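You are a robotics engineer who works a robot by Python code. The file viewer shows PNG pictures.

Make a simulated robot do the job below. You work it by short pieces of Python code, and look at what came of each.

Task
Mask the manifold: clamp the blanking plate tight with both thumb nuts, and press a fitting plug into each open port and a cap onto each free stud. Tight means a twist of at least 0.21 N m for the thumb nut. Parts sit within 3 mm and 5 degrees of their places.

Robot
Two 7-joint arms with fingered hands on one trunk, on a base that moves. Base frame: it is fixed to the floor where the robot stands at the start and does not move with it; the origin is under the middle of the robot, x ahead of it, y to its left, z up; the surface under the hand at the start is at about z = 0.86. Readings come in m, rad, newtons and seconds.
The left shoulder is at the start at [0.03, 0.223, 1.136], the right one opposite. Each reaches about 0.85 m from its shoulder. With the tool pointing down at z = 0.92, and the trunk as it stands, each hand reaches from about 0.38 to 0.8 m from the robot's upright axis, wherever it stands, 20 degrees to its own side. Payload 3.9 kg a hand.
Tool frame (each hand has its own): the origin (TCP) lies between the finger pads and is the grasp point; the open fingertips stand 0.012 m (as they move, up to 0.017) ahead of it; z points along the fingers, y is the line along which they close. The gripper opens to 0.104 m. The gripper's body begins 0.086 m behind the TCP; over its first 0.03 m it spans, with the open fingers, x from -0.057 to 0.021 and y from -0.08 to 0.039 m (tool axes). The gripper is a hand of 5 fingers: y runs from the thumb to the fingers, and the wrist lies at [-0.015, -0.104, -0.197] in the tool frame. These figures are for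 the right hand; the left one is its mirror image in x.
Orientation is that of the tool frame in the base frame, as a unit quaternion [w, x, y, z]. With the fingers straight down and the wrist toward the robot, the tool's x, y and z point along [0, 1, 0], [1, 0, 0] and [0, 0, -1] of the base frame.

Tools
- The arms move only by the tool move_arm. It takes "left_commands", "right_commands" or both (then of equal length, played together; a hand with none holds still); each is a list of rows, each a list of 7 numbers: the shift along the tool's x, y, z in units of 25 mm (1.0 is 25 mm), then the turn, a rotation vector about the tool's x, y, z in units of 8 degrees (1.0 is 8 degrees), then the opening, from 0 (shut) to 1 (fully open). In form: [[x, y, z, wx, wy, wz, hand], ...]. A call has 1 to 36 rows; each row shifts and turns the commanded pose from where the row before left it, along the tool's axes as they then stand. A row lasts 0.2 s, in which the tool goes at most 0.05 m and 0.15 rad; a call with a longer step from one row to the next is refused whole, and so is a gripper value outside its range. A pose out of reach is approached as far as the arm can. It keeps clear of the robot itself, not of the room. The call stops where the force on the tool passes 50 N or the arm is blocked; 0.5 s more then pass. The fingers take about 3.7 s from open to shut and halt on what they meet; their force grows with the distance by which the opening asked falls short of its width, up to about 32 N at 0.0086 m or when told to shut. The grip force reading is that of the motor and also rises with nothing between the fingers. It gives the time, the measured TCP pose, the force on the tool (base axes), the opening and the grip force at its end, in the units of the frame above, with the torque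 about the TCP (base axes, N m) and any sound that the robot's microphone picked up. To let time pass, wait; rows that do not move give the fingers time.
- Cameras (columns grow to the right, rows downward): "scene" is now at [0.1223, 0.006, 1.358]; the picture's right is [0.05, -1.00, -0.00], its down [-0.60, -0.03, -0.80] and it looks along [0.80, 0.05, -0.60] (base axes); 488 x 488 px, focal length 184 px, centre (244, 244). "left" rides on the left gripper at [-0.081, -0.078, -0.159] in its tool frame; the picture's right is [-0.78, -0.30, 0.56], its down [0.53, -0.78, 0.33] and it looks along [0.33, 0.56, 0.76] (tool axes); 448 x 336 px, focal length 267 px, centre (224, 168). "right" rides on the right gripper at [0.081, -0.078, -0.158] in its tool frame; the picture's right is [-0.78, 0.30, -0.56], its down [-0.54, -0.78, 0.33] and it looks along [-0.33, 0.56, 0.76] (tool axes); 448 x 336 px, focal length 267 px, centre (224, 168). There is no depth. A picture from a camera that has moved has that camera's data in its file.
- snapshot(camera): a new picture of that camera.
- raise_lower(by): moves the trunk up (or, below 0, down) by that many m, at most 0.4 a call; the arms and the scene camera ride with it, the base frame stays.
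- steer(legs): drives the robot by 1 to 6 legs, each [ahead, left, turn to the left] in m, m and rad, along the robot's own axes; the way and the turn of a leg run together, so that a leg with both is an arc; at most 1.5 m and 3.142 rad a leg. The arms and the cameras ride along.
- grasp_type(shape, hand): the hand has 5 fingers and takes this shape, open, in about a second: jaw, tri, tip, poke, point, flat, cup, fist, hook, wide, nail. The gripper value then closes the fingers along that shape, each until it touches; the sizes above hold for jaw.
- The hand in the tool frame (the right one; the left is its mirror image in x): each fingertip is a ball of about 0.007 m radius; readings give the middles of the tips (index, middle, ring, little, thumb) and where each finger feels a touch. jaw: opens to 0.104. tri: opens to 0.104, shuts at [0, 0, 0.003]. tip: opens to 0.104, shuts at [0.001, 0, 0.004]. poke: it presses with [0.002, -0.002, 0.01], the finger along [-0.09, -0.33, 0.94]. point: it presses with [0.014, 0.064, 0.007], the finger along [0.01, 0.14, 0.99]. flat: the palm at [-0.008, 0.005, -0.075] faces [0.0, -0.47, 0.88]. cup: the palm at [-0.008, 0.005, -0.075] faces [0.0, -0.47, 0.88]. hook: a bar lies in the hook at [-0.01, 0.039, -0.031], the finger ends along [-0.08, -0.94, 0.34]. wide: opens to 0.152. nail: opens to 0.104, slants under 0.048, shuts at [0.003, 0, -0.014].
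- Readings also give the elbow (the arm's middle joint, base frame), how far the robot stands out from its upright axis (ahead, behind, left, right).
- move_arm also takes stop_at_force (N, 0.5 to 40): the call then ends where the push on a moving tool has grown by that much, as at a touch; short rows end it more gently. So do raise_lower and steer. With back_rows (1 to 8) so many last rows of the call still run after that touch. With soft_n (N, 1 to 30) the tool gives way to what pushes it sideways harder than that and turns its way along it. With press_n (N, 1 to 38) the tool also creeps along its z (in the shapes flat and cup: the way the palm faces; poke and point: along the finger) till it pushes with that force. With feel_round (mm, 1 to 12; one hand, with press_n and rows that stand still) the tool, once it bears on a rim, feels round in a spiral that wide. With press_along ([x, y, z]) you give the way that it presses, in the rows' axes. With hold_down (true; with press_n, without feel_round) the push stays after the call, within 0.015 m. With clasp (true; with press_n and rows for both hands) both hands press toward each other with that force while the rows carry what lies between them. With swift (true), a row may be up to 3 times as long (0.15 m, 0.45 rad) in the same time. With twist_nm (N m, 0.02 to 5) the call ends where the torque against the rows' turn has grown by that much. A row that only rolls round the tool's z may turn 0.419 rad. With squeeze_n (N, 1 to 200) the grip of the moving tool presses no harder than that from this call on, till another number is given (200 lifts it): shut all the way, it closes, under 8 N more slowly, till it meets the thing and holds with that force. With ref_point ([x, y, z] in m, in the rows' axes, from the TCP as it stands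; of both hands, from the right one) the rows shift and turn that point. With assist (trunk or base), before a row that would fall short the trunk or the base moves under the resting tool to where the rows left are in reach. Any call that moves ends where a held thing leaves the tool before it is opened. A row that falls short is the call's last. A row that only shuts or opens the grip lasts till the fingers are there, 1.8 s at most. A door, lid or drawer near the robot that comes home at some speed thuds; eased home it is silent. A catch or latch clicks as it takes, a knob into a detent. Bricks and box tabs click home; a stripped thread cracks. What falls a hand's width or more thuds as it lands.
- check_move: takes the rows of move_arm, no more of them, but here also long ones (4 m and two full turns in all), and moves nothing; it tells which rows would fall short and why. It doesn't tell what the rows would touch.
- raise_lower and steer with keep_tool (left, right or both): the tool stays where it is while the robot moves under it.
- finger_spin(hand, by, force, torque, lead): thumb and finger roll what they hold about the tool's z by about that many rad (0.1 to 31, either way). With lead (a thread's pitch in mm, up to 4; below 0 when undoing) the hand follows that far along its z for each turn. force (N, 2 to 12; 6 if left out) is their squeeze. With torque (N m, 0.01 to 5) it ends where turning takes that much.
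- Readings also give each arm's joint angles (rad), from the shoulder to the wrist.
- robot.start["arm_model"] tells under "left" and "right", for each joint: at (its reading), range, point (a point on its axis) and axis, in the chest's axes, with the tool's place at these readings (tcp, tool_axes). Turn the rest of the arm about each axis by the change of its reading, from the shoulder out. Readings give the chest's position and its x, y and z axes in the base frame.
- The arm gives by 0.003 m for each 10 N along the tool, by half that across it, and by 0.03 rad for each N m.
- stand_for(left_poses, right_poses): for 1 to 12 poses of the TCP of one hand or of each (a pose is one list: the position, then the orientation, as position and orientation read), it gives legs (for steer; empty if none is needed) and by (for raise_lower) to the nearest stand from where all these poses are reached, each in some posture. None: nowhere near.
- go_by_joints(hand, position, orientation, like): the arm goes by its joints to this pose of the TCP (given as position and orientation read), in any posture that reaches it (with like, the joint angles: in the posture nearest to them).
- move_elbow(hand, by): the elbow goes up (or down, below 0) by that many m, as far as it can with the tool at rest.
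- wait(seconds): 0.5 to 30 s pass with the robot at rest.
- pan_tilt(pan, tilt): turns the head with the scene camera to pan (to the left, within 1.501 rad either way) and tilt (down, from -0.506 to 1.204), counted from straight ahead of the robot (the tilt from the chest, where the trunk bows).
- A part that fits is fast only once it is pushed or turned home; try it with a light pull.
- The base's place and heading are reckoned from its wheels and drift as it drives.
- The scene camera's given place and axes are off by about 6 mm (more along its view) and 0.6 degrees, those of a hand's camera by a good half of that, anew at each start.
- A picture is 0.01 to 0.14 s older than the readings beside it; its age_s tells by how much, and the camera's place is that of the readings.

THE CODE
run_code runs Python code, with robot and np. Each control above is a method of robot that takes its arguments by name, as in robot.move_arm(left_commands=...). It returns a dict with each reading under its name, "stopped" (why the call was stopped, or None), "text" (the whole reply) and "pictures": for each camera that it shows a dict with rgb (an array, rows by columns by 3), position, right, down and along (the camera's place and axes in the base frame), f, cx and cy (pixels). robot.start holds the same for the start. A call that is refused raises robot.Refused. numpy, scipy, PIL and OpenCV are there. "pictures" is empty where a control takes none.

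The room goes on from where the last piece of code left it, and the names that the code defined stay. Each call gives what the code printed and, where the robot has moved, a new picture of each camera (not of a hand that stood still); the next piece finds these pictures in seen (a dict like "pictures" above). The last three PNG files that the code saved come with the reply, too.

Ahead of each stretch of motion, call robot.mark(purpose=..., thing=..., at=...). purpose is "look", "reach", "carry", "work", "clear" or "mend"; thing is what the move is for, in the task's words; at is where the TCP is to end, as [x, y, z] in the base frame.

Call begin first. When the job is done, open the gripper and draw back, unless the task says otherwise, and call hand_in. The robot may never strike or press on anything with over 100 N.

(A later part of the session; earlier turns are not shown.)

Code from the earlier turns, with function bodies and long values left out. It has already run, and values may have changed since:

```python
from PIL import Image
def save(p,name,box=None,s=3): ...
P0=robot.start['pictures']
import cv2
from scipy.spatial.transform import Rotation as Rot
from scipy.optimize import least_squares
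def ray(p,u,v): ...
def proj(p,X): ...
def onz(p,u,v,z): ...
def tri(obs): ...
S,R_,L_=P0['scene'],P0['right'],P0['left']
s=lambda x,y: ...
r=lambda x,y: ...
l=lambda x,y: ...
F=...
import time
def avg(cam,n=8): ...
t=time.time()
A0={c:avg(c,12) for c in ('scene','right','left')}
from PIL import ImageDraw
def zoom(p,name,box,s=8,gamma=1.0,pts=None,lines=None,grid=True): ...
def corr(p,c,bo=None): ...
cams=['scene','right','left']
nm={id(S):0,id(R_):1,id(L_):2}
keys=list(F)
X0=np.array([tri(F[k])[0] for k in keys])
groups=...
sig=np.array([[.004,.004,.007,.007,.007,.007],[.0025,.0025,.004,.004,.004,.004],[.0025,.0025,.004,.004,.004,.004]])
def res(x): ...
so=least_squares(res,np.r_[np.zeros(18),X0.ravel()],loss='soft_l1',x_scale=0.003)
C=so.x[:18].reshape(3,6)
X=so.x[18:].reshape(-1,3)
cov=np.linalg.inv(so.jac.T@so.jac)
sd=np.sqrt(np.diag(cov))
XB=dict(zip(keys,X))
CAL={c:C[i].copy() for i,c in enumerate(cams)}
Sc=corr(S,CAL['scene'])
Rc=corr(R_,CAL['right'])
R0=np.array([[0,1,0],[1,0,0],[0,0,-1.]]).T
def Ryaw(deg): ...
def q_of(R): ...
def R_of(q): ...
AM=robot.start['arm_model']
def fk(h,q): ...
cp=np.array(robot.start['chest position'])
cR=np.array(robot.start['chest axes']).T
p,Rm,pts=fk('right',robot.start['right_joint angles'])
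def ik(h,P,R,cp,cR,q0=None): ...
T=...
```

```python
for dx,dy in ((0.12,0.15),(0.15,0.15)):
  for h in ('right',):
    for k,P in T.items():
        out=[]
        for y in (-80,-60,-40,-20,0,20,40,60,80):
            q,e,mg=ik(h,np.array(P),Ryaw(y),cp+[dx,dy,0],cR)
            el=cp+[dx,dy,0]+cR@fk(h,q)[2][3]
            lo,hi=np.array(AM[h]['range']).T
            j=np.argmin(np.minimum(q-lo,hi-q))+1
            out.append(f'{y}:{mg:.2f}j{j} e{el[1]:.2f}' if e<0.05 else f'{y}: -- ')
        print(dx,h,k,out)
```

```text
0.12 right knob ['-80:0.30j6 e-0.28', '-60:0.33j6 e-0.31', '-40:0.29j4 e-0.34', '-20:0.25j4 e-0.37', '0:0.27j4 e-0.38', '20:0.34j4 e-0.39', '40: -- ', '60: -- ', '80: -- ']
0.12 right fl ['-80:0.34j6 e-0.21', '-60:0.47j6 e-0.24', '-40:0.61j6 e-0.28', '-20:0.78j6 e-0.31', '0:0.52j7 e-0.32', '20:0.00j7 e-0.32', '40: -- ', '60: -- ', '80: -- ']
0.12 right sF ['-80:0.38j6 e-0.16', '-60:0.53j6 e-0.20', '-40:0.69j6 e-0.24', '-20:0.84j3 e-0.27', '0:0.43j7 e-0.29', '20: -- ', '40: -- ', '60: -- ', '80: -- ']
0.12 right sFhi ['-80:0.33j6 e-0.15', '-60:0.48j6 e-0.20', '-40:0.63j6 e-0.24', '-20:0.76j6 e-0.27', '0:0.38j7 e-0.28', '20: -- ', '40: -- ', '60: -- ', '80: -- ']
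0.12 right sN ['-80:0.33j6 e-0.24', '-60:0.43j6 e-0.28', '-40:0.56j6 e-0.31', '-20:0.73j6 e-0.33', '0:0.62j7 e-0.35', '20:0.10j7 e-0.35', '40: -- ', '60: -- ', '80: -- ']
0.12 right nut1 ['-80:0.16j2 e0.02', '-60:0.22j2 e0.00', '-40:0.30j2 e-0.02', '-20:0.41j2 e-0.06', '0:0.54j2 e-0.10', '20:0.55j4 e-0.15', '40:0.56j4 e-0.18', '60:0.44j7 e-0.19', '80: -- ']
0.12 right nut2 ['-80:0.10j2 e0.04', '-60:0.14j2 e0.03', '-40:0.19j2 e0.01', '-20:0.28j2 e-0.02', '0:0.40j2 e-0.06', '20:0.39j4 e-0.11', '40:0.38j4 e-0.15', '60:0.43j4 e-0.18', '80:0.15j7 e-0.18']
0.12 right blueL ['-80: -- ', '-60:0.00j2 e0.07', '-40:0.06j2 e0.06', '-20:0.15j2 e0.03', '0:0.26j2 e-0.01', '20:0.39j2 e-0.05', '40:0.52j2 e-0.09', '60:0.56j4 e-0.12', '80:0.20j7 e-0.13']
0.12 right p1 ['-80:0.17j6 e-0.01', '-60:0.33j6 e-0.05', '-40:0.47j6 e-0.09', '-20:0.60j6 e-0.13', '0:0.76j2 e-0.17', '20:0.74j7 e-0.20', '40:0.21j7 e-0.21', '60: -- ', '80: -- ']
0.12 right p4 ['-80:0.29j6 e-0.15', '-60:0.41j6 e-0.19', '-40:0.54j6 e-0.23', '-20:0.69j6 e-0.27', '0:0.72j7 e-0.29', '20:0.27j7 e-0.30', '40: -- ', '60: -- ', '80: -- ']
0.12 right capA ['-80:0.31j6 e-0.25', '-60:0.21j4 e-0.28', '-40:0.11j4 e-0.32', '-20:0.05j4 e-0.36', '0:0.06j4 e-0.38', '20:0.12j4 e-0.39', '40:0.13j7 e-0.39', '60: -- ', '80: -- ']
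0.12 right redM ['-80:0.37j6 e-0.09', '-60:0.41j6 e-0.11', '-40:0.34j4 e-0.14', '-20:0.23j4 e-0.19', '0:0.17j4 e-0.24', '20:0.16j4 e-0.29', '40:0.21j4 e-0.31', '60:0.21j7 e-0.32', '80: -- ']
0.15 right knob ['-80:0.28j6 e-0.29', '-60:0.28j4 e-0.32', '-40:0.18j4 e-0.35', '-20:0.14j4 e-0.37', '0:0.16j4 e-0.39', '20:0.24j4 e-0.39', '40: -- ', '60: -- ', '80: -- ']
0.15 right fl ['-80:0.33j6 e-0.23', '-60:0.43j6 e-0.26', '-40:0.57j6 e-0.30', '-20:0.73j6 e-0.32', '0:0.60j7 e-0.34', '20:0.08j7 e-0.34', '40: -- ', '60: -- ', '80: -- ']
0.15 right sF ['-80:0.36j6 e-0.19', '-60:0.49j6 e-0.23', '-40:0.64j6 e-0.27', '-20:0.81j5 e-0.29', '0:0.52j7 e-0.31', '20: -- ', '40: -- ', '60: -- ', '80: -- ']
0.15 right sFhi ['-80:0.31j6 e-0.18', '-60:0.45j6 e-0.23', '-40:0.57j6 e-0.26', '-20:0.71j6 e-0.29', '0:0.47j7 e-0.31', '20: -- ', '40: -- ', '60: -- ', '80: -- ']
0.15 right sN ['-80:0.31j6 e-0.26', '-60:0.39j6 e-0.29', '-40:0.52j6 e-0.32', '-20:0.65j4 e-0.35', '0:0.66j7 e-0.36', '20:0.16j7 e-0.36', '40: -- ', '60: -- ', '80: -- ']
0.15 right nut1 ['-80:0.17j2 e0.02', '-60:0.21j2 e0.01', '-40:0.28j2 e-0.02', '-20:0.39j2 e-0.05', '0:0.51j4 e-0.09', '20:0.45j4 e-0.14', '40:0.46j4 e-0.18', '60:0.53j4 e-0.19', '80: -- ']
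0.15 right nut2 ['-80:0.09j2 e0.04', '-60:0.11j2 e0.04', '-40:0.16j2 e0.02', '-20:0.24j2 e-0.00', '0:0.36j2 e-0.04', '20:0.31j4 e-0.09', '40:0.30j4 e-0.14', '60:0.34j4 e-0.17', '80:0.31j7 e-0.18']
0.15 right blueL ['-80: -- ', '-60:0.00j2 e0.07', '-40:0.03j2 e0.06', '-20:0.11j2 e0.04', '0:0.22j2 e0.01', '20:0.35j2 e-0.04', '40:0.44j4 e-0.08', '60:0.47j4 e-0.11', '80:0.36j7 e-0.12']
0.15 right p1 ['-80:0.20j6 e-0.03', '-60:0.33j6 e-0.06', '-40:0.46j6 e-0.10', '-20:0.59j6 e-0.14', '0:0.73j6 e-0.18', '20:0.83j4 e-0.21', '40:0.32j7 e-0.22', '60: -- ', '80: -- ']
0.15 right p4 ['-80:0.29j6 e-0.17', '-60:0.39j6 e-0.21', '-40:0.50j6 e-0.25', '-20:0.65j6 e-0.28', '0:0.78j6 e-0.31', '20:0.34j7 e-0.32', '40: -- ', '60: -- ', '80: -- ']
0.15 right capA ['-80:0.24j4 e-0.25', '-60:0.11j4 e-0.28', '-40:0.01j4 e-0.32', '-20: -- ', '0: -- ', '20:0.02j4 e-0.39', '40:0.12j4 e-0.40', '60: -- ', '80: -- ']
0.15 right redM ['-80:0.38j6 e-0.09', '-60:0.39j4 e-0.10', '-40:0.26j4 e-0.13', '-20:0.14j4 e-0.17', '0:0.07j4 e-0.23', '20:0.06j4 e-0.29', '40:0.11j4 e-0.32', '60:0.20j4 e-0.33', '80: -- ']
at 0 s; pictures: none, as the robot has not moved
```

```python
robot.mark(purpose='reach',thing='blanking plate',at=[0.656,0.028,1.143])
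st=robot.steer(legs=[[0.10,0.15,0.0]]);print(st['text'])
A1={c:avg(c,10) for c in ('scene','right','left')}
```

```text
time_s: 2.1
left_position: [0.5256, 0.3991, 1.1339]
left_orientation: [0.0, 0.706, 0.708, -0.002]
left_force: [-0.8, 0.0, -0.3]
left_ft_torque: [0.0, 0.02, 0.01]
left_gripper_width: 0.1039
left_finger_force: 0.1
left_shape: jaw
left_fingertips: [[-0.0059, 0.0581, 0.0032], [0.0108, 0.0593, 0.0041], [0.0282, 0.0602, 0.0004], [0.0427, 0.0566, -0.0187], [0.0005, -0.0593, 0.002]]
left_joint angles: [1.536, 0.906, -0.688, 2.084, 1.29, -1.984, 0.918]
left_elbow: [0.3384, 0.6228, 1.1278]
right_position: [0.657, 0.0288, 1.1418]
right_orientation: [0.0, 0.706, 0.709, -0.001]
right_force: [0.0, 0.4, -0.5]
right_ft_torque: [0.02, 0.03, -0.01]
right_gripper_width: 0.1037
right_finger_force: 0.1
right_shape: jaw
right_fingertips: [[0.0055, 0.0578, 0.003], [-0.0117, 0.0587, 0.0038], [-0.0275, 0.0586, 0.0004], [-0.0423, 0.0567, -0.0194], [-0.0003, -0.0593, 0.002]]
right_joint angles: [1.766, 0.492, -1.08, 1.567, -2.035, 1.773, -2.229]
right_elbow: [0.4254, -0.2133, 1.1814]
trunk travel left (down, up): [-0.253, 0.138]
robot x, y, heading: [0.0981, 0.1484, 0.005]
stands out: [0.632, 0.392, 0.553, 0.44]
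chest position: [0.0907, 0.1489, 1.1367]
chest axes: [[0.9974, 0.0038, -0.0716], [-0.0038, 1.0, -0.0005], [0.0716, 0.0008, 0.9974]]
head pan, tilt: [0.054, 0.574]
at 2 s; pictures: scene, right, left
```

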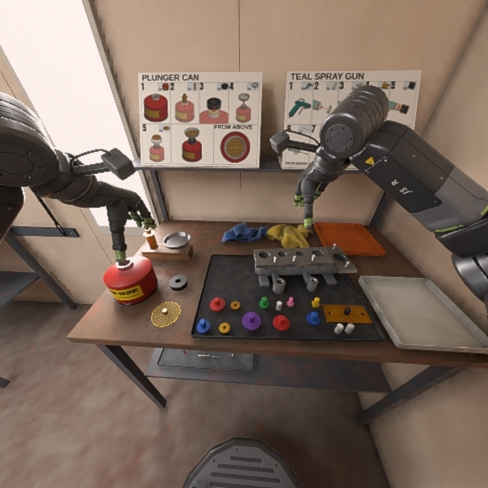

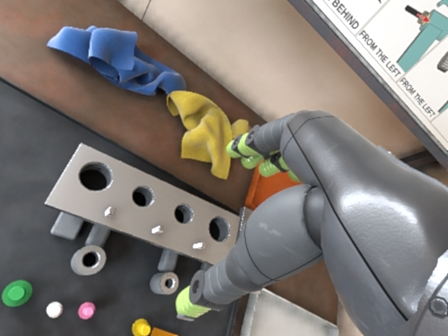

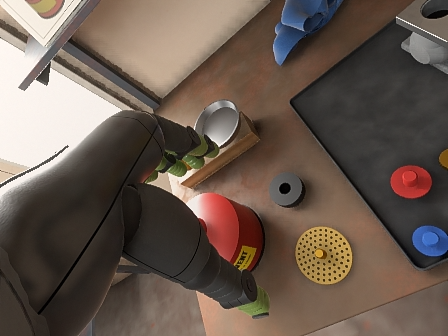

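```python
from scipy import ndimage as ndi
PM={};PRI={}
def setp(k,v,s=None):
    PM[k]=float(v)
    if s is not None: PRI[k]=(float(v),s)
for i,c in enumerate(cams):
    for j in range(6): PM[f'{c}.c{j}']=CAL[c][j];PRI[f'{c}.c{j}']=(0,sig[i,j])
for j,s_ in enumerate((.004,.004,.006)): setp(f'bo{j}',0,s_)
VIEWS={}
def addview(name,p,old=False,mask=None):
    VIEWS[name]=dict(p=p,old=old,mask=mask,sp=[ndi.spline_filter(np.asarray(p['rgb'],float)[...,k],3) for k in range(3)])
    for j in range(6): setp(f'{name}.v{j}',0,.0003 if j<3 else .001)
def camof(name,P=None):
    P=PM if P is None else P
    V=VIEWS[name];c=V['p']['cam']
    cc=np.array([P[f'{c}.c{j}']+P[f'{name}.v{j}'] for j in range(6)])
    return corr(V['p'],cc,[P['bo0'],P['bo1'],P['bo2']] if V['old'] else None)
def rz(a): return np.array([[np.cos(a),-np.sin(a),0],[np.sin(a),np.cos(a),0],[0,0,1]])
# a primitive gives, for a camera place, a list of functions P -> (points, tangents)
def cyl(g,parts=('tf','tn','bn','s'),n=40):
    def make(cam):
        o=g(PM);x,y,z0,z1,r=o[:5]
        cl=cam if len(o)==5 else o[5].T@(cam-o[6])
        a0=np.arctan2(cl[1]-y,cl[0]-x);D=np.hypot(cl[0]-x,cl[1]-y)
        ha=np.arccos(min(1,r/D));th=np.linspace(-np.pi,np.pi,n,endpoint=False);near=np.abs(th)<ha
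        A=[];H=[];K=[]
        if 'tf' in parts: A+=list(th[~near]);H+=[1]*(~near).sum();K+=[0]*(~near).sum()
        if 'tn' in parts: A+=list(th[near]);H+=[1]*near.sum();K+=[0]*near.sum()
        if 'bn' in parts: A+=list(th[near]);H+=[0]*near.sum();K+=[0]*near.sum()
        if 's' in parts and D>3*r:
            for sg in (-1,1):
                for hh in np.linspace(.15,.85,6): A.append(sg*ha);H.append(hh);K.append(1)
        A=np.array(A)+a0;H=np.array(H,float);K=np.array(K)
        def f(P):
            o=g(P);x,y,z0,z1,r=o[:5]
            X=np.stack([x+r*np.cos(A),y+r*np.sin(A),z0+(z1-z0)*H],1)
            return X if len(o)==5 else X@o[5].T+o[6]
        Tn=np.where(K[:,None]==1,[0,0,1.],np.stack([-np.sin(A),np.cos(A),0*A],1))
        if len(o)>5: Tn=Tn@o[5].T
        return f,Tn
    return make
def rect(g,n=14,sil=False):
    def make(cam):
        o=g(PM);x,y,z,a,hx,hy,th=o[:7]
        cl=cam if len(o)==7 else o[7].T@(cam-o[8])
        t=np.linspace(-.9,.9,n);U=[];Tn=[];H=[];cl=rz(a).T@(cl-[x,y,z])
        for sg in (-1,1):
            U+=[(sg,k) for k in t];Tn+=[(0,1,0)]*n;H+=[sil and sg*cl[0]>hx]*n
            U+=[(k,sg) for k in t];Tn+=[(1,0,0)]*n;H+=[sil and sg*cl[1]>hy]*n
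        U=np.array(U);H=np.array(H,float)
        def f(P):
            o=g(P);x,y,z,a,hx,hy,th=o[:7]
            X=np.stack([U[:,0]*hx,U[:,1]*hy,-H*th],1)@rz(a).T+[x,y,z]
            return X if len(o)==7 else X@o[7].T+o[8]
        Tn=np.array(Tn,float)@rz(a).T
        if len(o)>7: Tn=Tn@o[7].T
        return f,Tn
    return make
PR={}
setp('m.x',.7024,.02);setp('m.y',.019,.02);setp('m.z',.963,.02);setp('m.a',.125,.1);setp('m.hx',.041,.01);setp('m.hy',.1245,.01)
PR['top']=rect(lambda P:(P['m.x'],P['m.y'],P['m.z'],P['m.a'],P['m.hx'],P['m.hy'],0))
for k,r_ in (('p1',.018),('p2',.013),('p3',.013),('p4',.017)):
    setp(k+'.x',XB[k][0],.02);setp(k+'.y',XB[k][1],.02);setp(k+'.r',r_,.01)
    PR[k]=cyl(lambda P,k=k:(P[k+'.x'],P[k+'.y'],P['m.z'],P['m.z'],P[k+'.r']),('tf','tn'),28)
for k,r_,ro in (('b1',.009,.017),('b2',.006,.0145)):
    setp(k+'.x',XB[k][0],.02);setp(k+'.y',XB[k][1],.02);setp(k+'.r',r_,.01);setp(k+'.ro',ro,.01)
    PR[k]=cyl(lambda P,k=k:(P[k+'.x'],P[k+'.y'],P['b.z']-P['b.h'],P['b.z'],P[k+'.ro']),('tf','tn','s','bn'),32)
    PR[k+'i']=cyl(lambda P,k=k:(P[k+'.x'],P[k+'.y'],P['b.z'],P['b.z'],P[k+'.r']),('tf','tn'),20)
setp('b.z',.9218,.02);setp('b.h',.03,.01)
setp('f.x',.7326,.02);setp('f.y',-.1540,.02);setp('f.z',.940,.02);setp('f.hx',.064,.01);setp('f.hy',.027,.01);setp('f.r',.017,.01)
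PR['flange']=rect(lambda P:(P['f.x'],P['f.y'],P['f.z'],P['m.a'],P['f.hx'],P['f.hy'],0))
PR['flport']=cyl(lambda P:(P['f.x'],P['f.y'],P['f.z'],P['f.z'],P['f.r']),('tf','tn'),24)
setp('pl.x',.553,.02);setp('pl.y',-.1305,.02);setp('pl.z',.876,.02);setp('pl.a',-1.54,.1);setp('pl.hx',.064,.01);setp('pl.hy',.027,.01);setp('pl.s',.0474,.01);setp('pl.r',.004,.003);setp('pl.t',.003,.001);setp('kn.r',.007,.003);setp('kn.h',.022,.01)
PR['plate']=rect(lambda P:(P['pl.x'],P['pl.y'],P['pl.z'],P['pl.a'],P['pl.hx'],P['pl.hy'],0))
for k,sg in (('hole1',-1),('hole2',1)):
    PR[k]=cyl(lambda P,sg=sg:(P['pl.x']+sg*P['pl.s']*np.cos(P['pl.a']),P['pl.y']+sg*P['pl.s']*np.sin(P['pl.a']),P['pl.z'],P['pl.z'],P['pl.r']),('tf','tn'),12)
PR['knob']=cyl(lambda P:(P['pl.x'],P['pl.y'],P['pl.z'],P['pl.z']+P['kn.h'],P['kn.r']),('tf','bn','s'),20)
plugs={'pink':(.0105,.005),'yellow':(.0115,.006),'green':(.014,.007),'blueR':(.018,.007),'blueL':(.018,.007),'redM':(.022,.007),'redL':(.022,.007),'purple':(.026,.007)}
for k,(rf,rs) in plugs.items():
    setp(k+'.x',XB[k][0],.02);setp(k+'.y',XB[k][1],.02);setp(k+'.zt',.907,.02);setp(k+'.zf',.888,.02);setp(k+'.rf',rf,.01);setp(k+'.rs',rs,.003)
    PR[k+'F']=cyl(lambda P,k=k:(P[k+'.x'],P[k+'.y'],P[k+'.zf']-.001,P[k+'.zf'],P[k+'.rf']),('tf','bn'),36)
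    PR[k+'S']=cyl(lambda P,k=k:(P[k+'.x'],P[k+'.y'],P[k+'.zf'],P[k+'.zt'],P[k+'.rs']),('tf','tn','bn','s'),20)
setp('cap.z',.898,.02);setp('cap.h',.024,.01);setp('cap.r',.0085,.003)
for k in ('capA','capB','capC'):
    setp(k+'.x',XB[k][0],.02);setp(k+'.y',XB[k][1],.02)
    PR[k]=cyl(lambda P,k=k:(P[k+'.x'],P[k+'.y'],P['cap.z']-P['cap.h'],P['cap.z'],P['cap.r']),('tf','bn','s'),24)
setp('nut.z',.885,.02);setp('nut.r',.015,.005);setp('nut.ri',.0035,.002)
for k in ('nut1','nut2'):
    setp(k+'.x',XB[k][0],.02);setp(k+'.y',XB[k][1],.02)
    PR[k]=cyl(lambda P,k=k:(P[k+'.x'],P[k+'.y'],P['nut.z'],P['nut.z'],P['nut.r']),('tf','tn'),30)
    PR[k+'i']=cyl(lambda P,k=k:(P[k+'.x'],P[k+'.y'],P['nut.z'],P['nut.z'],P['nut.ri']),('tf','tn'),10)
OBS={}
class Rec(dict):
    def __init__(s,d): super().__init__(d);s.used=set()
    def __getitem__(s,k): s.used.add(k);return super().__getitem__(k)
def edges(vn,pn,w=2.5,gmin=8):
    V=VIEWS[vn];c=camof(vn);f,Tn=PR[pn](c['position']);X=f(PM)
    uv=proj(c,X);tt=proj(c,X+1e-4*Tn)-uv;tt/=np.linalg.norm(tt,axis=1)[:,None];nn=np.stack([-tt[:,1],tt[:,0]],1)
    ts=np.arange(-w-.5,w+.51,.125);Hh,Ww=V['sp'][0].shape
    prof=0
    for o in (-.6,0,.6):
        pp=uv[:,None,:]+nn[:,None,:]*ts[None,:,None]+o*tt[:,None,:]-.5
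        prof=prof+np.stack([ndi.map_coordinates(s_,[pp[...,1],pp[...,0]],prefilter=False,mode='mirror') for s_ in V['sp']],-1)/3
    g=np.linalg.norm(np.gradient(prof,.125,axis=1),axis=2)
    pk=np.zeros_like(g,bool);pk[:,1:-1]=(g[:,1:-1]>=g[:,:-2])&(g[:,1:-1]>g[:,2:])
    sc=g*pk*np.exp(-.5*(ts/(w*.7))**2);i=sc.argmax(1);gm=(g*pk)[np.arange(len(i)),i]
    ok=(gm>gmin)&(uv[:,0]>2)&(uv[:,0]<Ww-2)&(uv[:,1]>2)&(uv[:,1]<Hh-2)
    if V['mask'] is not None:
        ok&=~V['mask'][np.clip(uv[:,1].astype(int),0,Hh-1),np.clip(uv[:,0].astype(int),0,Ww-1)]
    e=uv+nn*ts[i][:,None]
    if ok.sum()<3: OBS.pop((vn,pn),None);return
    rec=Rec(PM);f(rec);camof(vn,rec)
    OBS[(vn,pn)]=dict(f=f,ok=ok,e=e[ok],n=nn[ok],w=np.clip(gm[ok]/40,.3,1),dep=rec.used)
def ores(key,P,c=None):
    o=OBS[key];c=c or camof(key[0],P)
    return ((proj(c,o['f'](P)[o['ok']])-o['e'])*o['n']).sum(1)
SD={}
def solve(keys=None,free=None,it=4,sg=.5,cs=.5):
    keys=[k for k in (keys or OBS) if k in OBS]
    names=sorted(set().union(*[OBS[k]['dep'] for k in keys]))
    if free: names=[n for n in names if free(n)]
    ix={n:i for i,n in enumerate(names)}
    for _ in range(it):
        H=np.zeros((len(names),)*2);g=np.zeros(len(names));cc={};allr=[]
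        for k in keys:
            if k[0] not in cc:
                rec=Rec(PM);d={None:camof(k[0],rec)}
                for n in rec.used:
                    if n in ix: PM[n]+=1e-6;d[n]=camof(k[0]);PM[n]-=1e-6
                cc[k[0]]=d
            d=cc[k[0]];r0=ores(k,PM,d[None]);dep=[n for n in OBS[k]['dep'] if n in ix];J=np.zeros((len(r0),len(dep)));allr+=list(r0)
            if not dep: continue
            for j,n in enumerate(dep):
                PM[n]+=1e-6;J[:,j]=(ores(k,PM,d.get(n,d[None]))-r0)/1e-6;PM[n]-=1e-6
            w=OBS[k]['w']**2/sg**2/(1+(r0/cs)**2);ii=[ix[n] for n in dep]
            H[np.ix_(ii,ii)]+=J.T@(J*w[:,None]);g[ii]+=J.T@(w*r0)
        for n in names:
            m,s_=PRI[n];H[ix[n],ix[n]]+=1/s_**2;g[ix[n]]+=(PM[n]-m)/s_**2
        dx=-np.linalg.solve(H,g)
        for n in names: PM[n]+=dx[ix[n]]
    SD.update(zip(names,np.sqrt(np.diag(np.linalg.inv(H)))))
    return np.median(np.abs(allr))
def show(vn,name,box,s=5,prims=None,gamma=.8,found=False):
    c=camof(vn);pts=[]
    for pn in (prims or [k[1] for k in OBS if k[0]==vn]):
        pts+=list(OBS[(vn,pn)]['e'] if found else proj(c,PR[pn](c['position'])[0](PM)))
    return zoom(VIEWS[vn]['p'],name,box,s,gamma,pts)
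def pp(*pre):
    for p_ in pre: print('  '.join(f'{k}={PM[k]*1000:.1f}({SD.get(k,0)*1000:.1f})' for k in PM if k.startswith(p_)))
def polymask(*polys):
    m=np.zeros((336,448),np.uint8)
    for p_ in polys: cv2.fillPoly(m,[np.array(p_,np.int32)],1)
    return m>0
mj=polymask([(224,145),(250,120),(320,105),(448,180),(448,336),(360,336),(322,265),(190,325),(172,315),(176,290),(235,240),(250,205),(285,185),(240,172)])
for c in cams:
    addview(c[0]+'0',A0[c],True,{'right':mj,'left':mj[:,::-1]}.get(c));addview(c[0]+'1',A1[c],False,{'right':mj,'left':mj[:,::-1]}.get(c))
allp=list(PR)
show('r0','a.png',(0,0,240,320),4,allp);show('r1','b.png',(0,130,260,336),5,allp);show('l0','c.png',(260,0,448,250),5,allp)
```

```text
at 2 s; pictures: a.png, b.png, c.png
```

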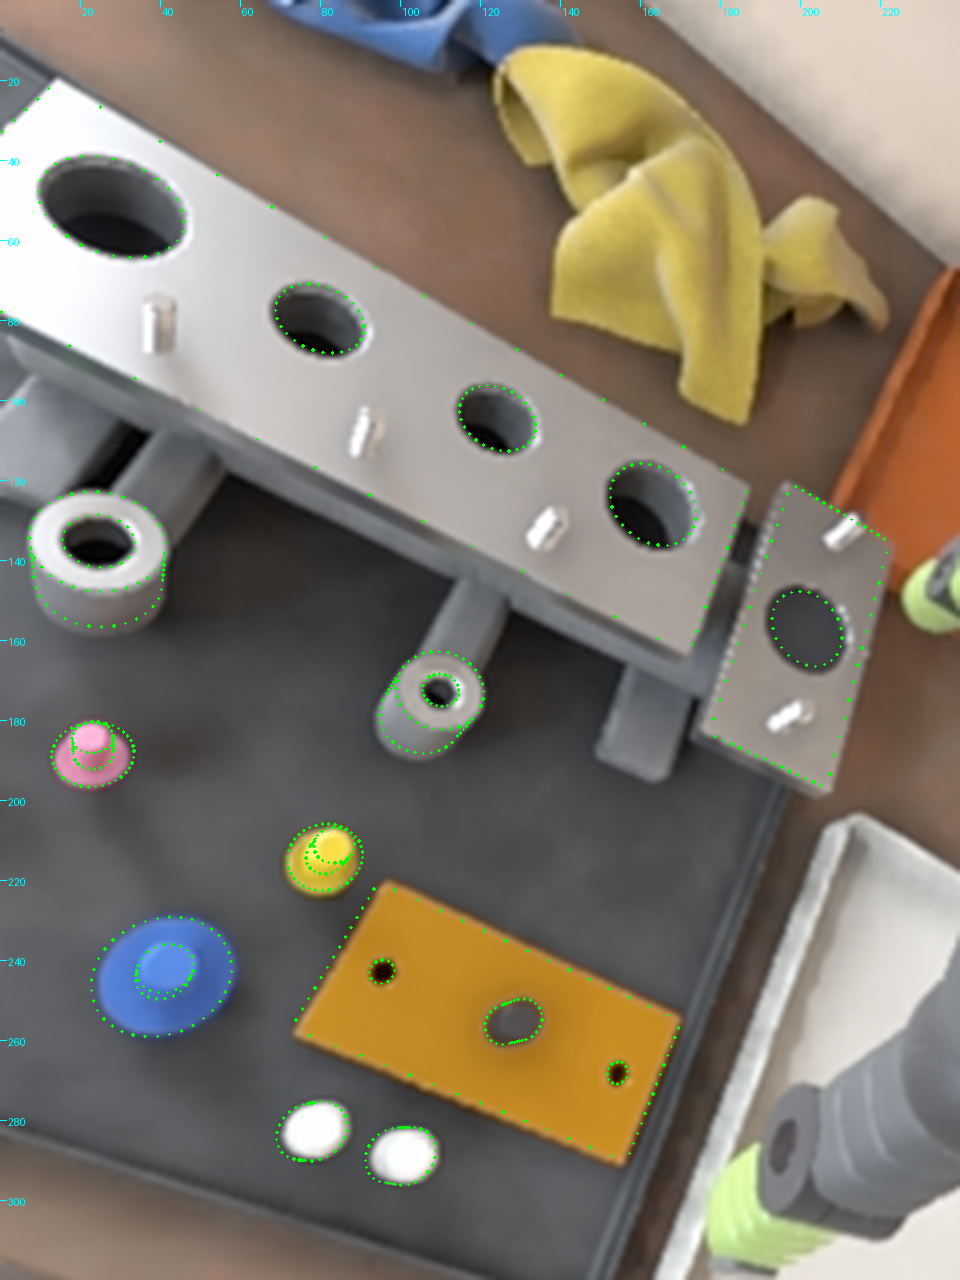

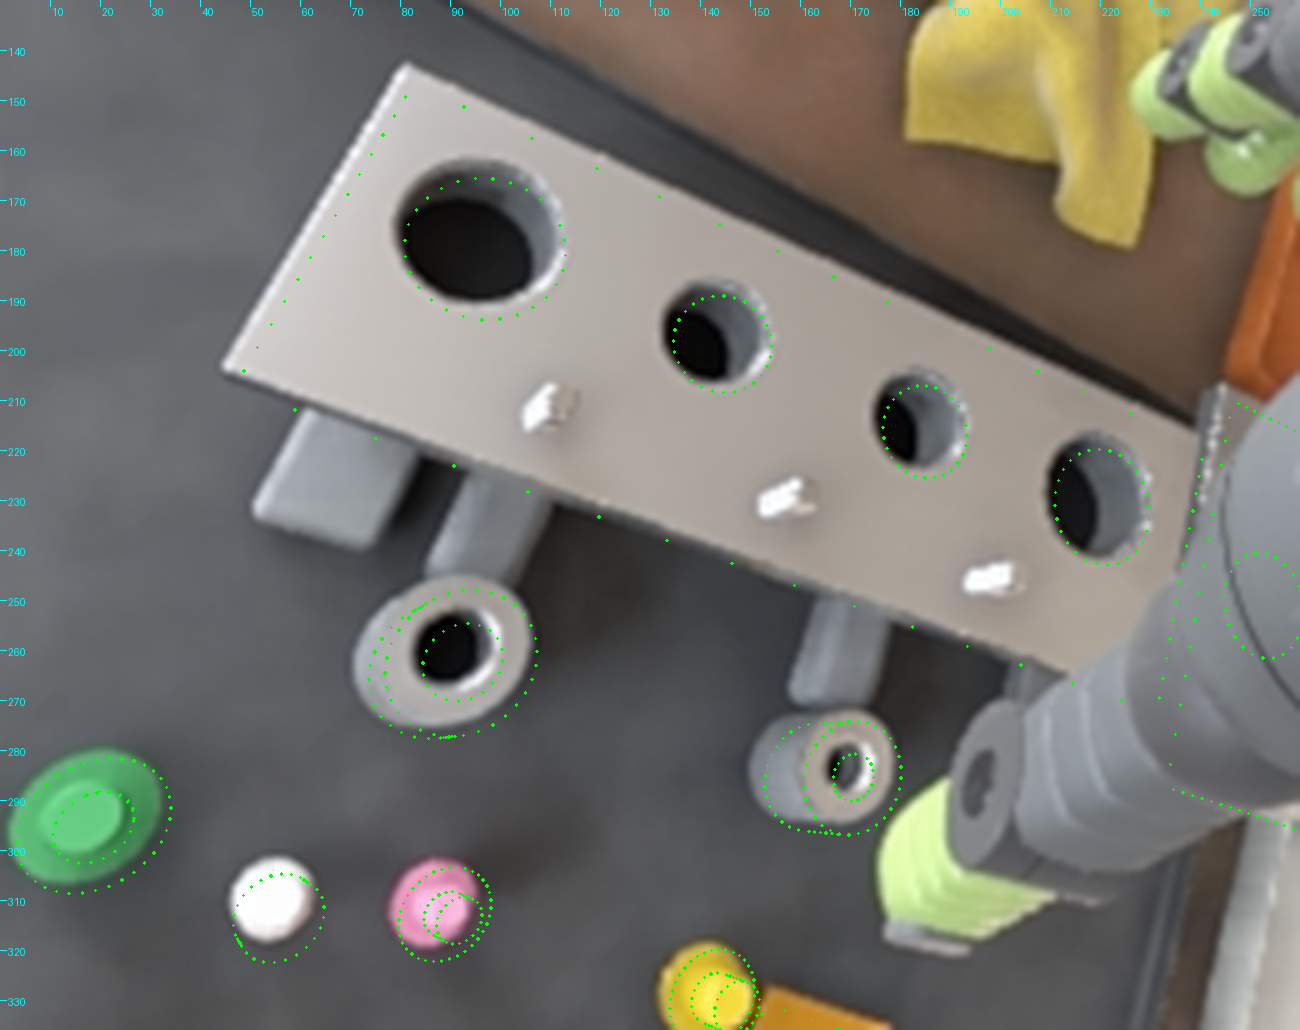

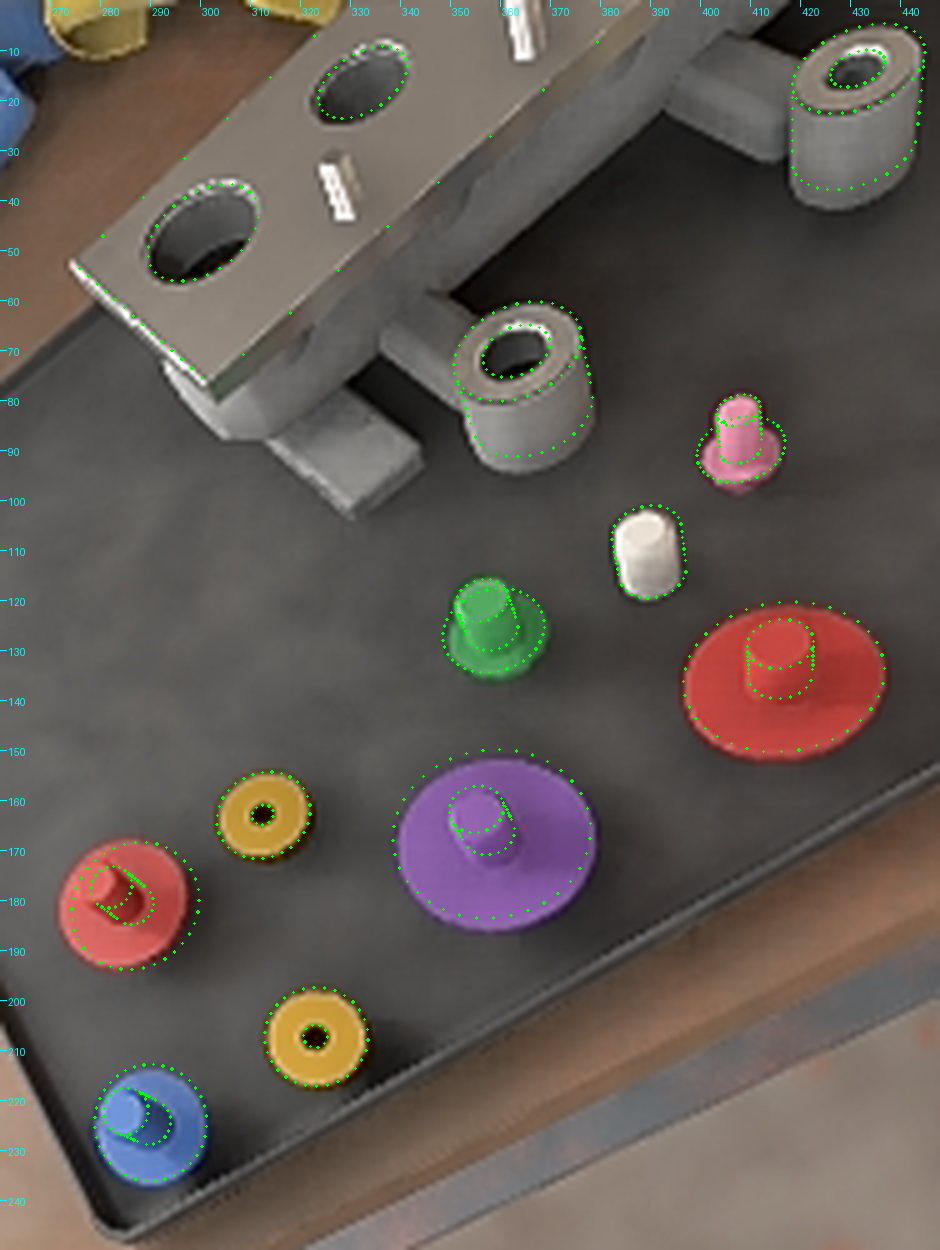

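```python
PM['b.h']=.036;PM['cap.r']=.0078
PL=list(plugs)
VP={'r0':['top','p1','p2','p3','p4','b1','b2','b1i','b2i','flange','flport','plate','hole1','hole2','knob','pinkF','pinkS','yellowF','yellowS','blueRF','blueRS','capA','capB'],
'r1':['top','p1','p2','p3','p4','b1','b2','b1i','b2i','greenF','greenS','pinkF','yellowF','capC'],
'l0':['top','p1','p2','b1','b2','b1i','b2i','capC','nut1','nut2','nut1i','nut2i']+[k+s_ for k in ('pink','green','redM','redL','blueL','purple') for s_ in 'FS'],
'l1':['redLF','redLS','blueLF','blueLS','nut1'],
's0':['top','p1','p2','p3','p4','plate','nut1','nut2','capA','capB','capC','flange','flport']+[k+'F' for k in PL],
}
VP['s1']=VP['s0']
def refit(vs,w,only=None,free=None,keys=None):
    for v in vs:
        for pn in VP[v]:
            if only is None or only(pn): edges(v,pn,w)
    return solve(keys,free)
big=lambda pn: not(pn.endswith('S') or pn.endswith('i'))
print(refit(['r0','l0','s0'],2.5,big))
for w in (5,4,3,2): print(refit(['r1','l1'],w,big),refit(['s1'],min(w,2.5),big))
for w in (2,1.5,1.5): print(refit(list(VP),w))
pp('scene','right','left','bo','m.','p1','p2','p3','p4','b1','b2','b.','f.','pl.','kn',*PL,'cap','nut')
show('r1','b.png',(0,130,260,336),5);show('l0','c.png',(260,0,448,250),5);show('s1','a.png',(185,235,385,345),6)
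```

```text
0.14882931978844322
0.1722501582533208 0.16615225207098397
0.15438970330254734 0.14832873144812214
0.14357361390158926 0.13999717810361278
0.13831021325672227 0.138021857908692
0.15699185048647044
0.13770450474100268
0.1329576822930164
scene.c0=1.6(1.9)  scene.c1=-2.6(1.9)  scene.c2=-1.8(3.1)  scene.c3=8.2(2.3)  scene.c4=-4.3(2.6)  scene.c5=-9.0(2.1)
right.c0=0.4(1.9)  right.c1=1.1(1.7)  right.c2=1.5(2.1)  right.c3=-0.1(2.2)  right.c4=-3.1(2.0)  right.c5=2.8(2.2)
left.c0=-0.1(1.9)  left.c1=0.7(1.8)  left.c2=-0.5(2.2)  left.c3=1.5(2.6)  left.c4=-3.3(2.1)  left.c5=3.8(2.4)
bo0=1.6(0.9)  bo1=1.5(1.3)  bo2=2.1(1.2)
m.x=705.1(2.4)  m.y=23.0(2.1)  m.z=961.9(2.8)  m.a=121.7(3.1)  m.hx=41.6(0.3)  m.hy=125.7(0.9)
p1.x=703.5(2.4)  p1.y=116.2(1.8)  p1.r=18.4(0.2)
p2.x=710.0(2.4)  p2.y=55.0(1.9)  p2.r=13.3(0.1)
p3.x=717.7(2.5)  p3.y=-6.5(2.2)  p3.r=13.3(0.2)
p4.x=724.4(2.5)  p4.y=-67.0(2.5)  p4.r=17.0(0.2)
b1.x=623.0(2.1)  b1.y=65.9(1.9)  b1.r=8.9(0.1)  b1.ro=17.4(0.1)
b2.x=636.1(2.2)  b2.y=-42.5(2.3)  b2.r=5.8(0.1)  b2.ro=14.4(0.1)
b.z=919.7(3.0)  b.h=36.9(0.4)
f.x=734.0(2.7)  f.y=-149.6(3.0)  f.z=940.0(3.1)  f.hx=64.7(0.6)  f.hy=30.4(0.3)  f.r=19.7(0.2)
pl.x=555.1(2.1)  pl.y=-127.6(2.8)  pl.z=874.4(3.3)  pl.a=-1540.7(3.8)  pl.hx=63.0(0.5)  pl.hy=29.1(0.2)  pl.s=47.5(0.4)  pl.r=3.8(0.2)  pl.t=3.0(0.0)
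kn.r=7.5(0.2)  kn.h=19.4(1.3)
pink.x=572.5(2.0)  pink.y=33.6(2.0)  pink.zt=906.4(3.1)  pink.zf=884.7(3.2)  pink.rf=9.5(0.1)  pink.rs=4.9(0.1)
yellow.x=575.6(2.0)  yellow.y=-42.1(2.3)  yellow.zt=907.3(3.3)  yellow.zf=884.5(3.3)  yellow.rf=11.1(0.1)  yellow.rs=6.2(0.1)
green.x=564.4(1.9)  green.y=113.5(1.7)  green.zt=908.5(3.1)  green.zf=885.3(3.2)  green.rf=13.8(0.1)  green.rs=6.7(0.1)
blueR.x=524.4(2.0)  blueR.y=-23.2(2.2)  blueR.zt=909.7(4.0)  blueR.zf=885.3(3.2)  blueR.rf=17.8(0.2)  blueR.rs=7.0(0.1)
blueL.x=481.7(1.9)  blueL.y=279.8(1.8)  blueL.zt=908.8(3.2)  blueL.zf=885.1(3.3)  blueL.rf=17.7(0.2)  blueL.rs=7.1(0.1)
redM.x=507.0(1.9)  redM.y=67.3(1.8)  redM.zt=907.9(3.2)  redM.zf=885.2(3.3)  redM.rf=22.4(0.2)  redM.rs=7.0(0.1)
redL.x=553.1(2.0)  redL.y=254.7(1.7)  redL.zt=910.3(3.2)  redL.zf=885.8(3.3)  redL.rf=22.2(0.2)  redL.rs=7.4(0.1)
purple.x=507.5(1.9)  purple.y=150.2(1.6)  purple.zt=907.6(3.3)  purple.zf=884.5(3.3)  purple.rf=26.3(0.2)  purple.rs=7.2(0.2)
cap.z=893.9(3.2)  cap.h=24.8(0.5)  cap.r=7.8(0.1)  capA.x=501.1(2.0)  capA.y=-87.0(2.5)  capB.x=503.9(2.0)  capB.y=-115.9(2.7)  capC.x=561.9(2.0)  capC.y=68.3(1.8)
nut.z=884.6(3.3)  nut.r=14.3(0.1)  nut.ri=3.9(0.2)  nut1.x=553.9(2.0)  nut1.y=200.4(1.6)  nut2.x=481.5(1.9)  nut2.y=221.9(1.7)
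at 2 s; pictures: b.png, c.png, a.png
```

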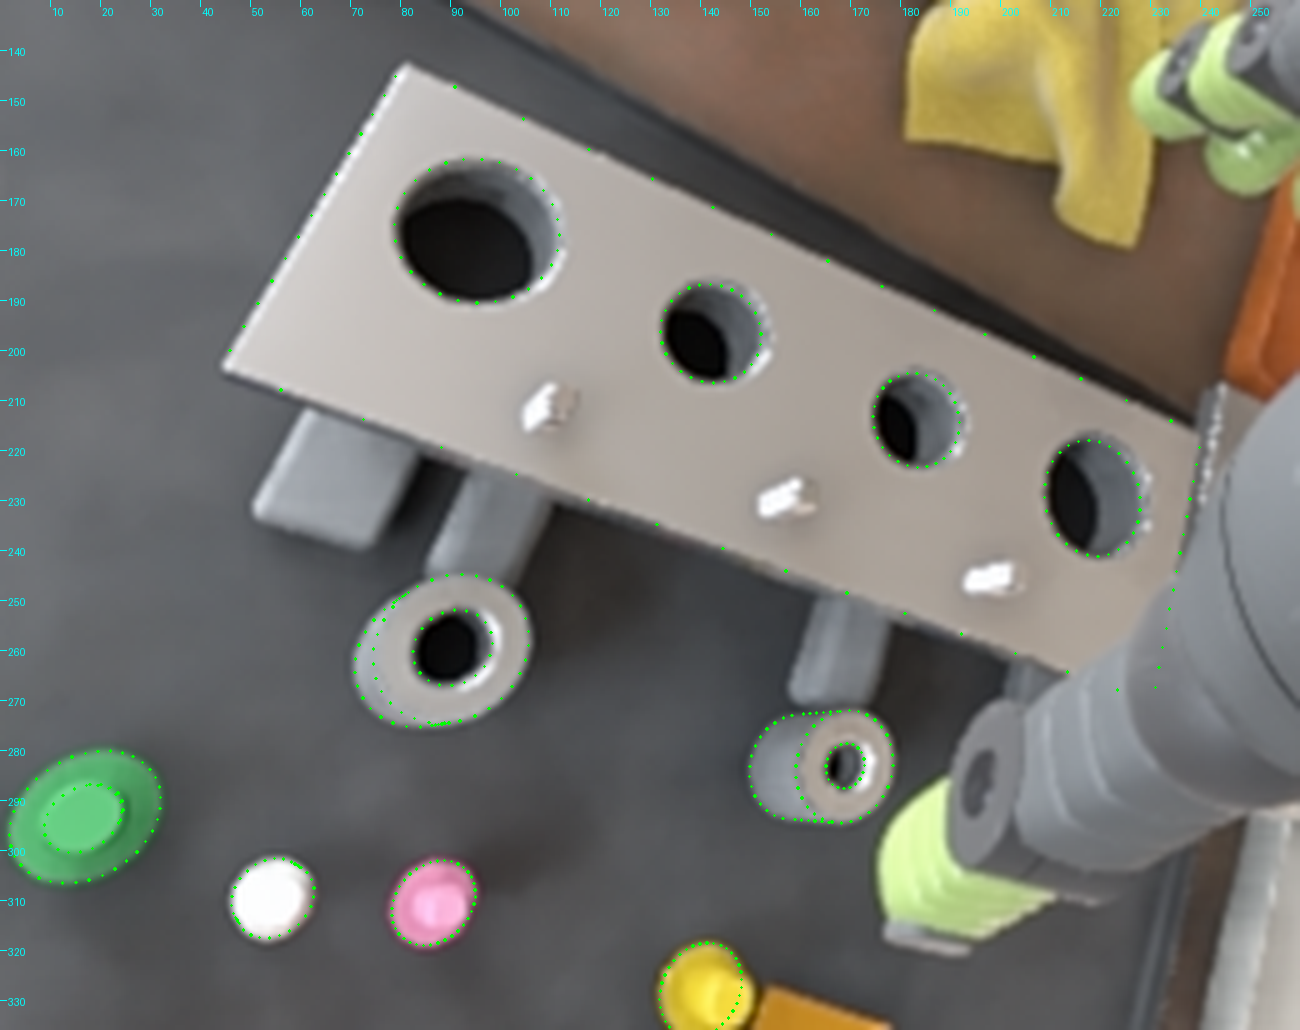

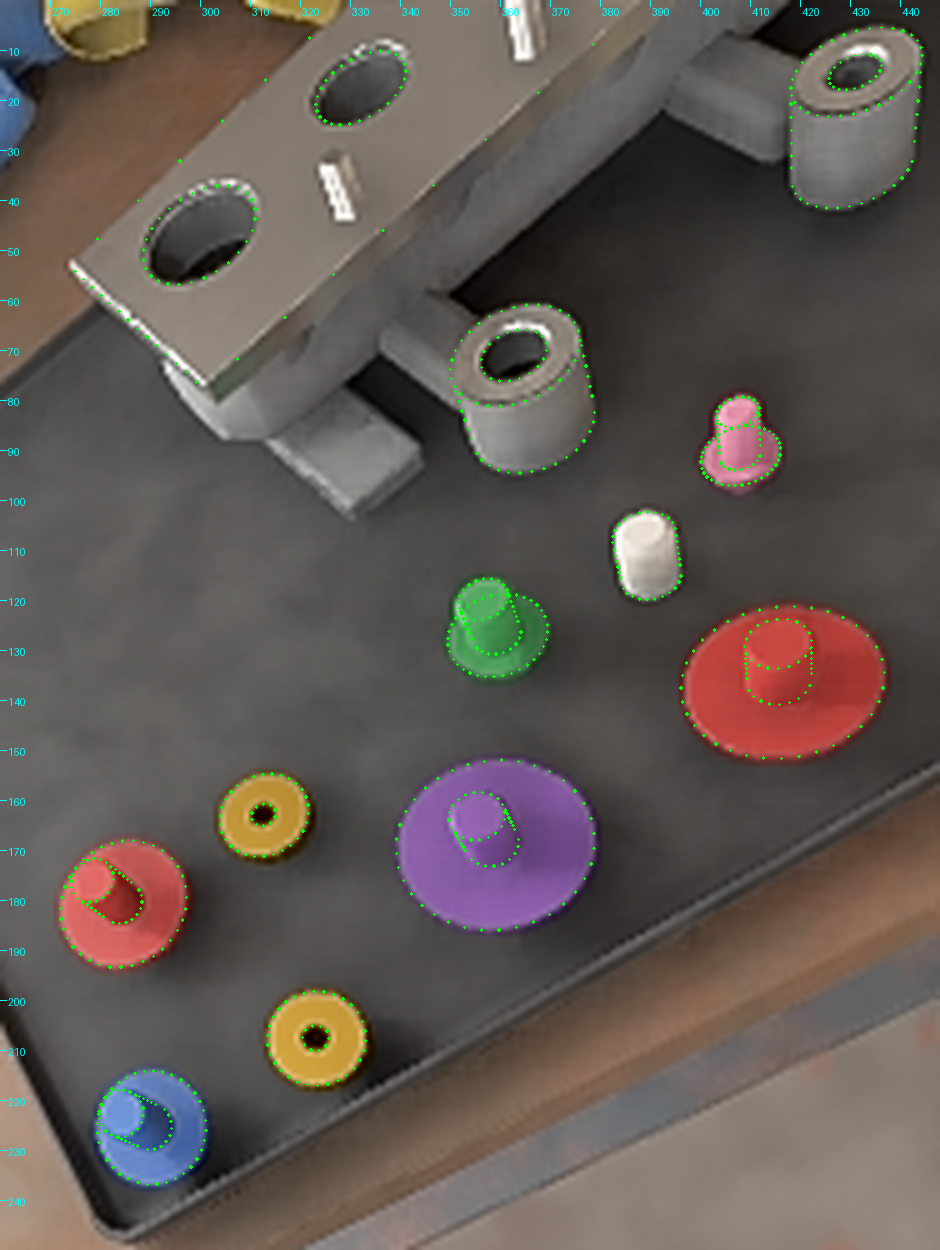

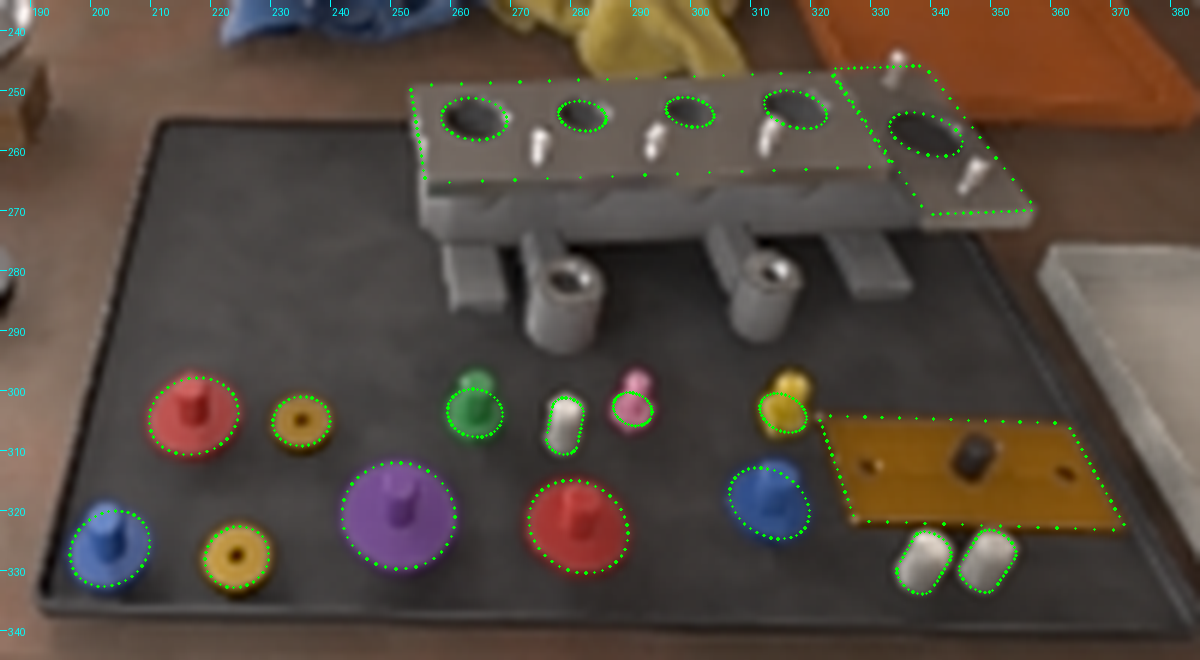

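```python
c=camof('s1');print('wall',onz(c,372,421,0),onz(c,409,487,0),onz(c,389,226,.865))
from scipy.spatial.transform import Slerp
ST={'r':st}
def cur(h='right'):
    r=ST['r'];return np.array(r[h+'_position']),R_of(r[h+'_orientation'])
GR={'g':1.0}
def blend(pts,rad=.03):
    pts=[np.array(p,float) for p in pts];out=[pts[0]]
    for a,b,c in zip(pts,pts[1:],pts[2:]):
        la,lc=np.linalg.norm(a-b),np.linalg.norm(c-b)
        p0=b+(a-b)/la*min(rad,la/2);p2=b+(c-b)/lc*min(rad,lc/2)
        out+=[(1-t)**2*p0+2*t*(1-t)*b+t*t*p2 for t in np.linspace(0,1,12)]
    return np.array(out+[pts[-1]])
def plan(pts,R1=None,g=None,v=.04,w=.13,rad=.03,rspan=(0,1),gspan=(0,1),nmin=2,start=None):
    p0,Ra=start or cur();R1=Ra if R1 is None else R1
    path=blend([p0]+list(pts),rad);sl=np.r_[0,np.cumsum(np.linalg.norm(np.diff(path,axis=0),axis=1))]
    rv=Rot.from_matrix(Ra.T@R1).as_rotvec();ang=np.linalg.norm(rv)/(rspan[1]-rspan[0])
    g0=GR['g'];g=g0 if g is None else g
    for n in range(nmin,37):
        k=np.arange(n);sp=np.minimum(1,np.minimum((k+1)/2.5,(n-k)/3.));sp/=sp.sum()
        if sp.max()*sl[-1]<=v and sp.max()*ang<=w: break
    rows=[];pp_,Rp=p0,Ra
    for u in np.cumsum(sp):
        p=np.array([np.interp(u*sl[-1],sl,path[:,j]) for j in range(3)])
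        R=Ra@Rot.from_rotvec(rv*np.clip((u-rspan[0])/(rspan[1]-rspan[0]),0,1)).as_matrix()
        gg=g0+(g-g0)*np.clip((u-gspan[0])/(gspan[1]-gspan[0]),0,1)
        rows.append([float(x) for x in np.r_[Rp.T@(p-pp_)/.025,np.degrees(Rot.from_matrix(Rp.T@R).as_rotvec())/8,np.clip(gg,0,1)]]);pp_,Rp=p,R
    return rows
def yaw_tilt(R):
    y=np.degrees(np.arctan2(R[1,1],R[0,1]));return round(y,2),np.round(np.degrees(R[:2,2]),2)
def rep(r,full=False):
    ST['r']=r
    if full: print('\n'.join(l for l in r['text'].split('\n') if not l.startswith('left_')));print(yaw_tilt(cur()[1]));return r
    skip=('left_','trunk','chest axes','head','right_orientation','right_shape','robot x')
    print(' | '.join(l.replace('right_','') for l in r['text'].split('\n') if not l.startswith(skip)),'| yaw,tilt',yaw_tilt(cur()[1]));return r
def run(rows,**k):
    r=robot.move_arm(right_commands=rows,**k);GR['g']=rows[-1][6];return rep(r)
robot.mark(purpose='reach',thing='blanking plate',at=[.555,-.128,.889])
rep(robot.grasp_type(shape='tri',hand='right'),True)
rows=plan([[.585,-.10,1.0]],Ryaw(8),g=.45)
print(len(rows),robot.check_move(right_commands=rows)['text'])
```

```text
wall [ 0.4966 -0.5262  0.    ] [ 0.2846 -0.5852  0.    ] [ 1.1016 -0.5523  0.865 ]
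time_s: 3.0
right_position: [0.6572, 0.0288, 1.1417]
right_orientation: [0.0, 0.706, 0.709, -0.001]
right_force: [0.6, 0.3, -0.2]
right_ft_torque: [0.04, -0.01, -0.02]
right_gripper_width: 0.1024
right_finger_force: 0.1
right_shape: tri
right_fingertips: [[0.0098, 0.0579, 0.0032], [-0.0084, 0.0587, 0.0036], [-0.0254, -0.0074, -0.0499], [-0.0365, -0.0092, -0.0565], [-0.0003, -0.0593, 0.002]]
right_joint angles: [1.766, 0.492, -1.08, 1.566, -2.035, 1.773, -2.229]
right_elbow: [0.4254, -0.2133, 1.1814]
trunk travel left (down, up): [-0.253, 0.138]
robot x, y, heading: [0.098, 0.1483, 0.005]
stands out: [0.632, 0.392, 0.553, 0.44]
chest position: [0.0908, 0.149, 1.1367]
chest axes: [[0.9974, 0.0037, -0.0718], [-0.0037, 1.0, -0.0007], [0.0718, 0.001, 0.9974]]
head pan, tilt: [0.054, 0.574]
(np.float64(0.24), array([-0.08, -0.08]))
7 every row is in reach
right fingertips at the last pose, as now bent (base frame): [[0.638, -0.084, 0.999], [0.642, -0.102, 0.998], [0.579, -0.127, 1.052], [0.578, -0.139, 1.058], [0.524, -0.109, 1.0]]
at 3 s; pictures: scene
```

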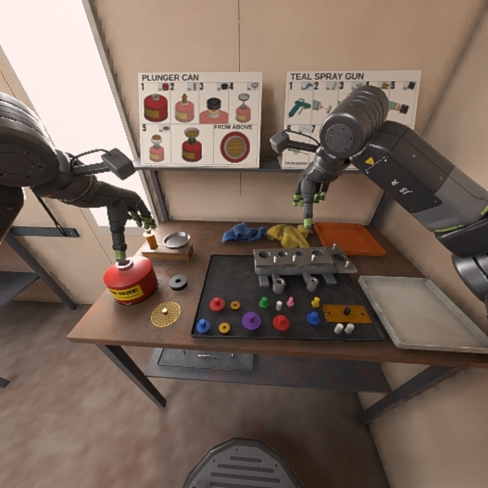

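```python
run(plan([[.58,-.09,1.01]],Ryaw(10),g=.6))
def view(name,n=8,mask=None,cam='right'):
    p=avg(cam,n);p['tcp'],p['Rt']=cur();p['tips']=np.array(ST['r']['right_fingertips']);addview(name,p,False,mask);return p
view('r2')
show('r2','a.png',(0,0,448,336),3,allp)
```

```text
time_s: 5.6 | position: [0.5758, -0.0907, 1.0101] | force: [0.1, 0.3, 0.0] | ft_torque: [0.03, -0.01, 0.01] | gripper_width: 0.063 | finger_force: 0.1 | fingertips: [[0.0081, 0.0379, 0.0044], [-0.0091, 0.0374, 0.0038], [-0.0252, -0.0087, -0.0541], [-0.0363, -0.0089, -0.0611], [0.0001, -0.0393, 0.0031]] | joint angles: [1.4, 1.058, -1.023, 2.072, -1.969, 1.459, -2.379] | elbow: [0.3044, -0.3534, 1.1028] | right joints allow a turn about the tool's z of: [5.585, -0.349] | stands out: [0.548, 0.392, 0.552, 0.576] | chest position: [0.0905, 0.1475, 1.1383] | yaw,tilt (np.float64(10.07), array([-0.16, -0.01]))
at 6 s; pictures: scene, right, a.png
```

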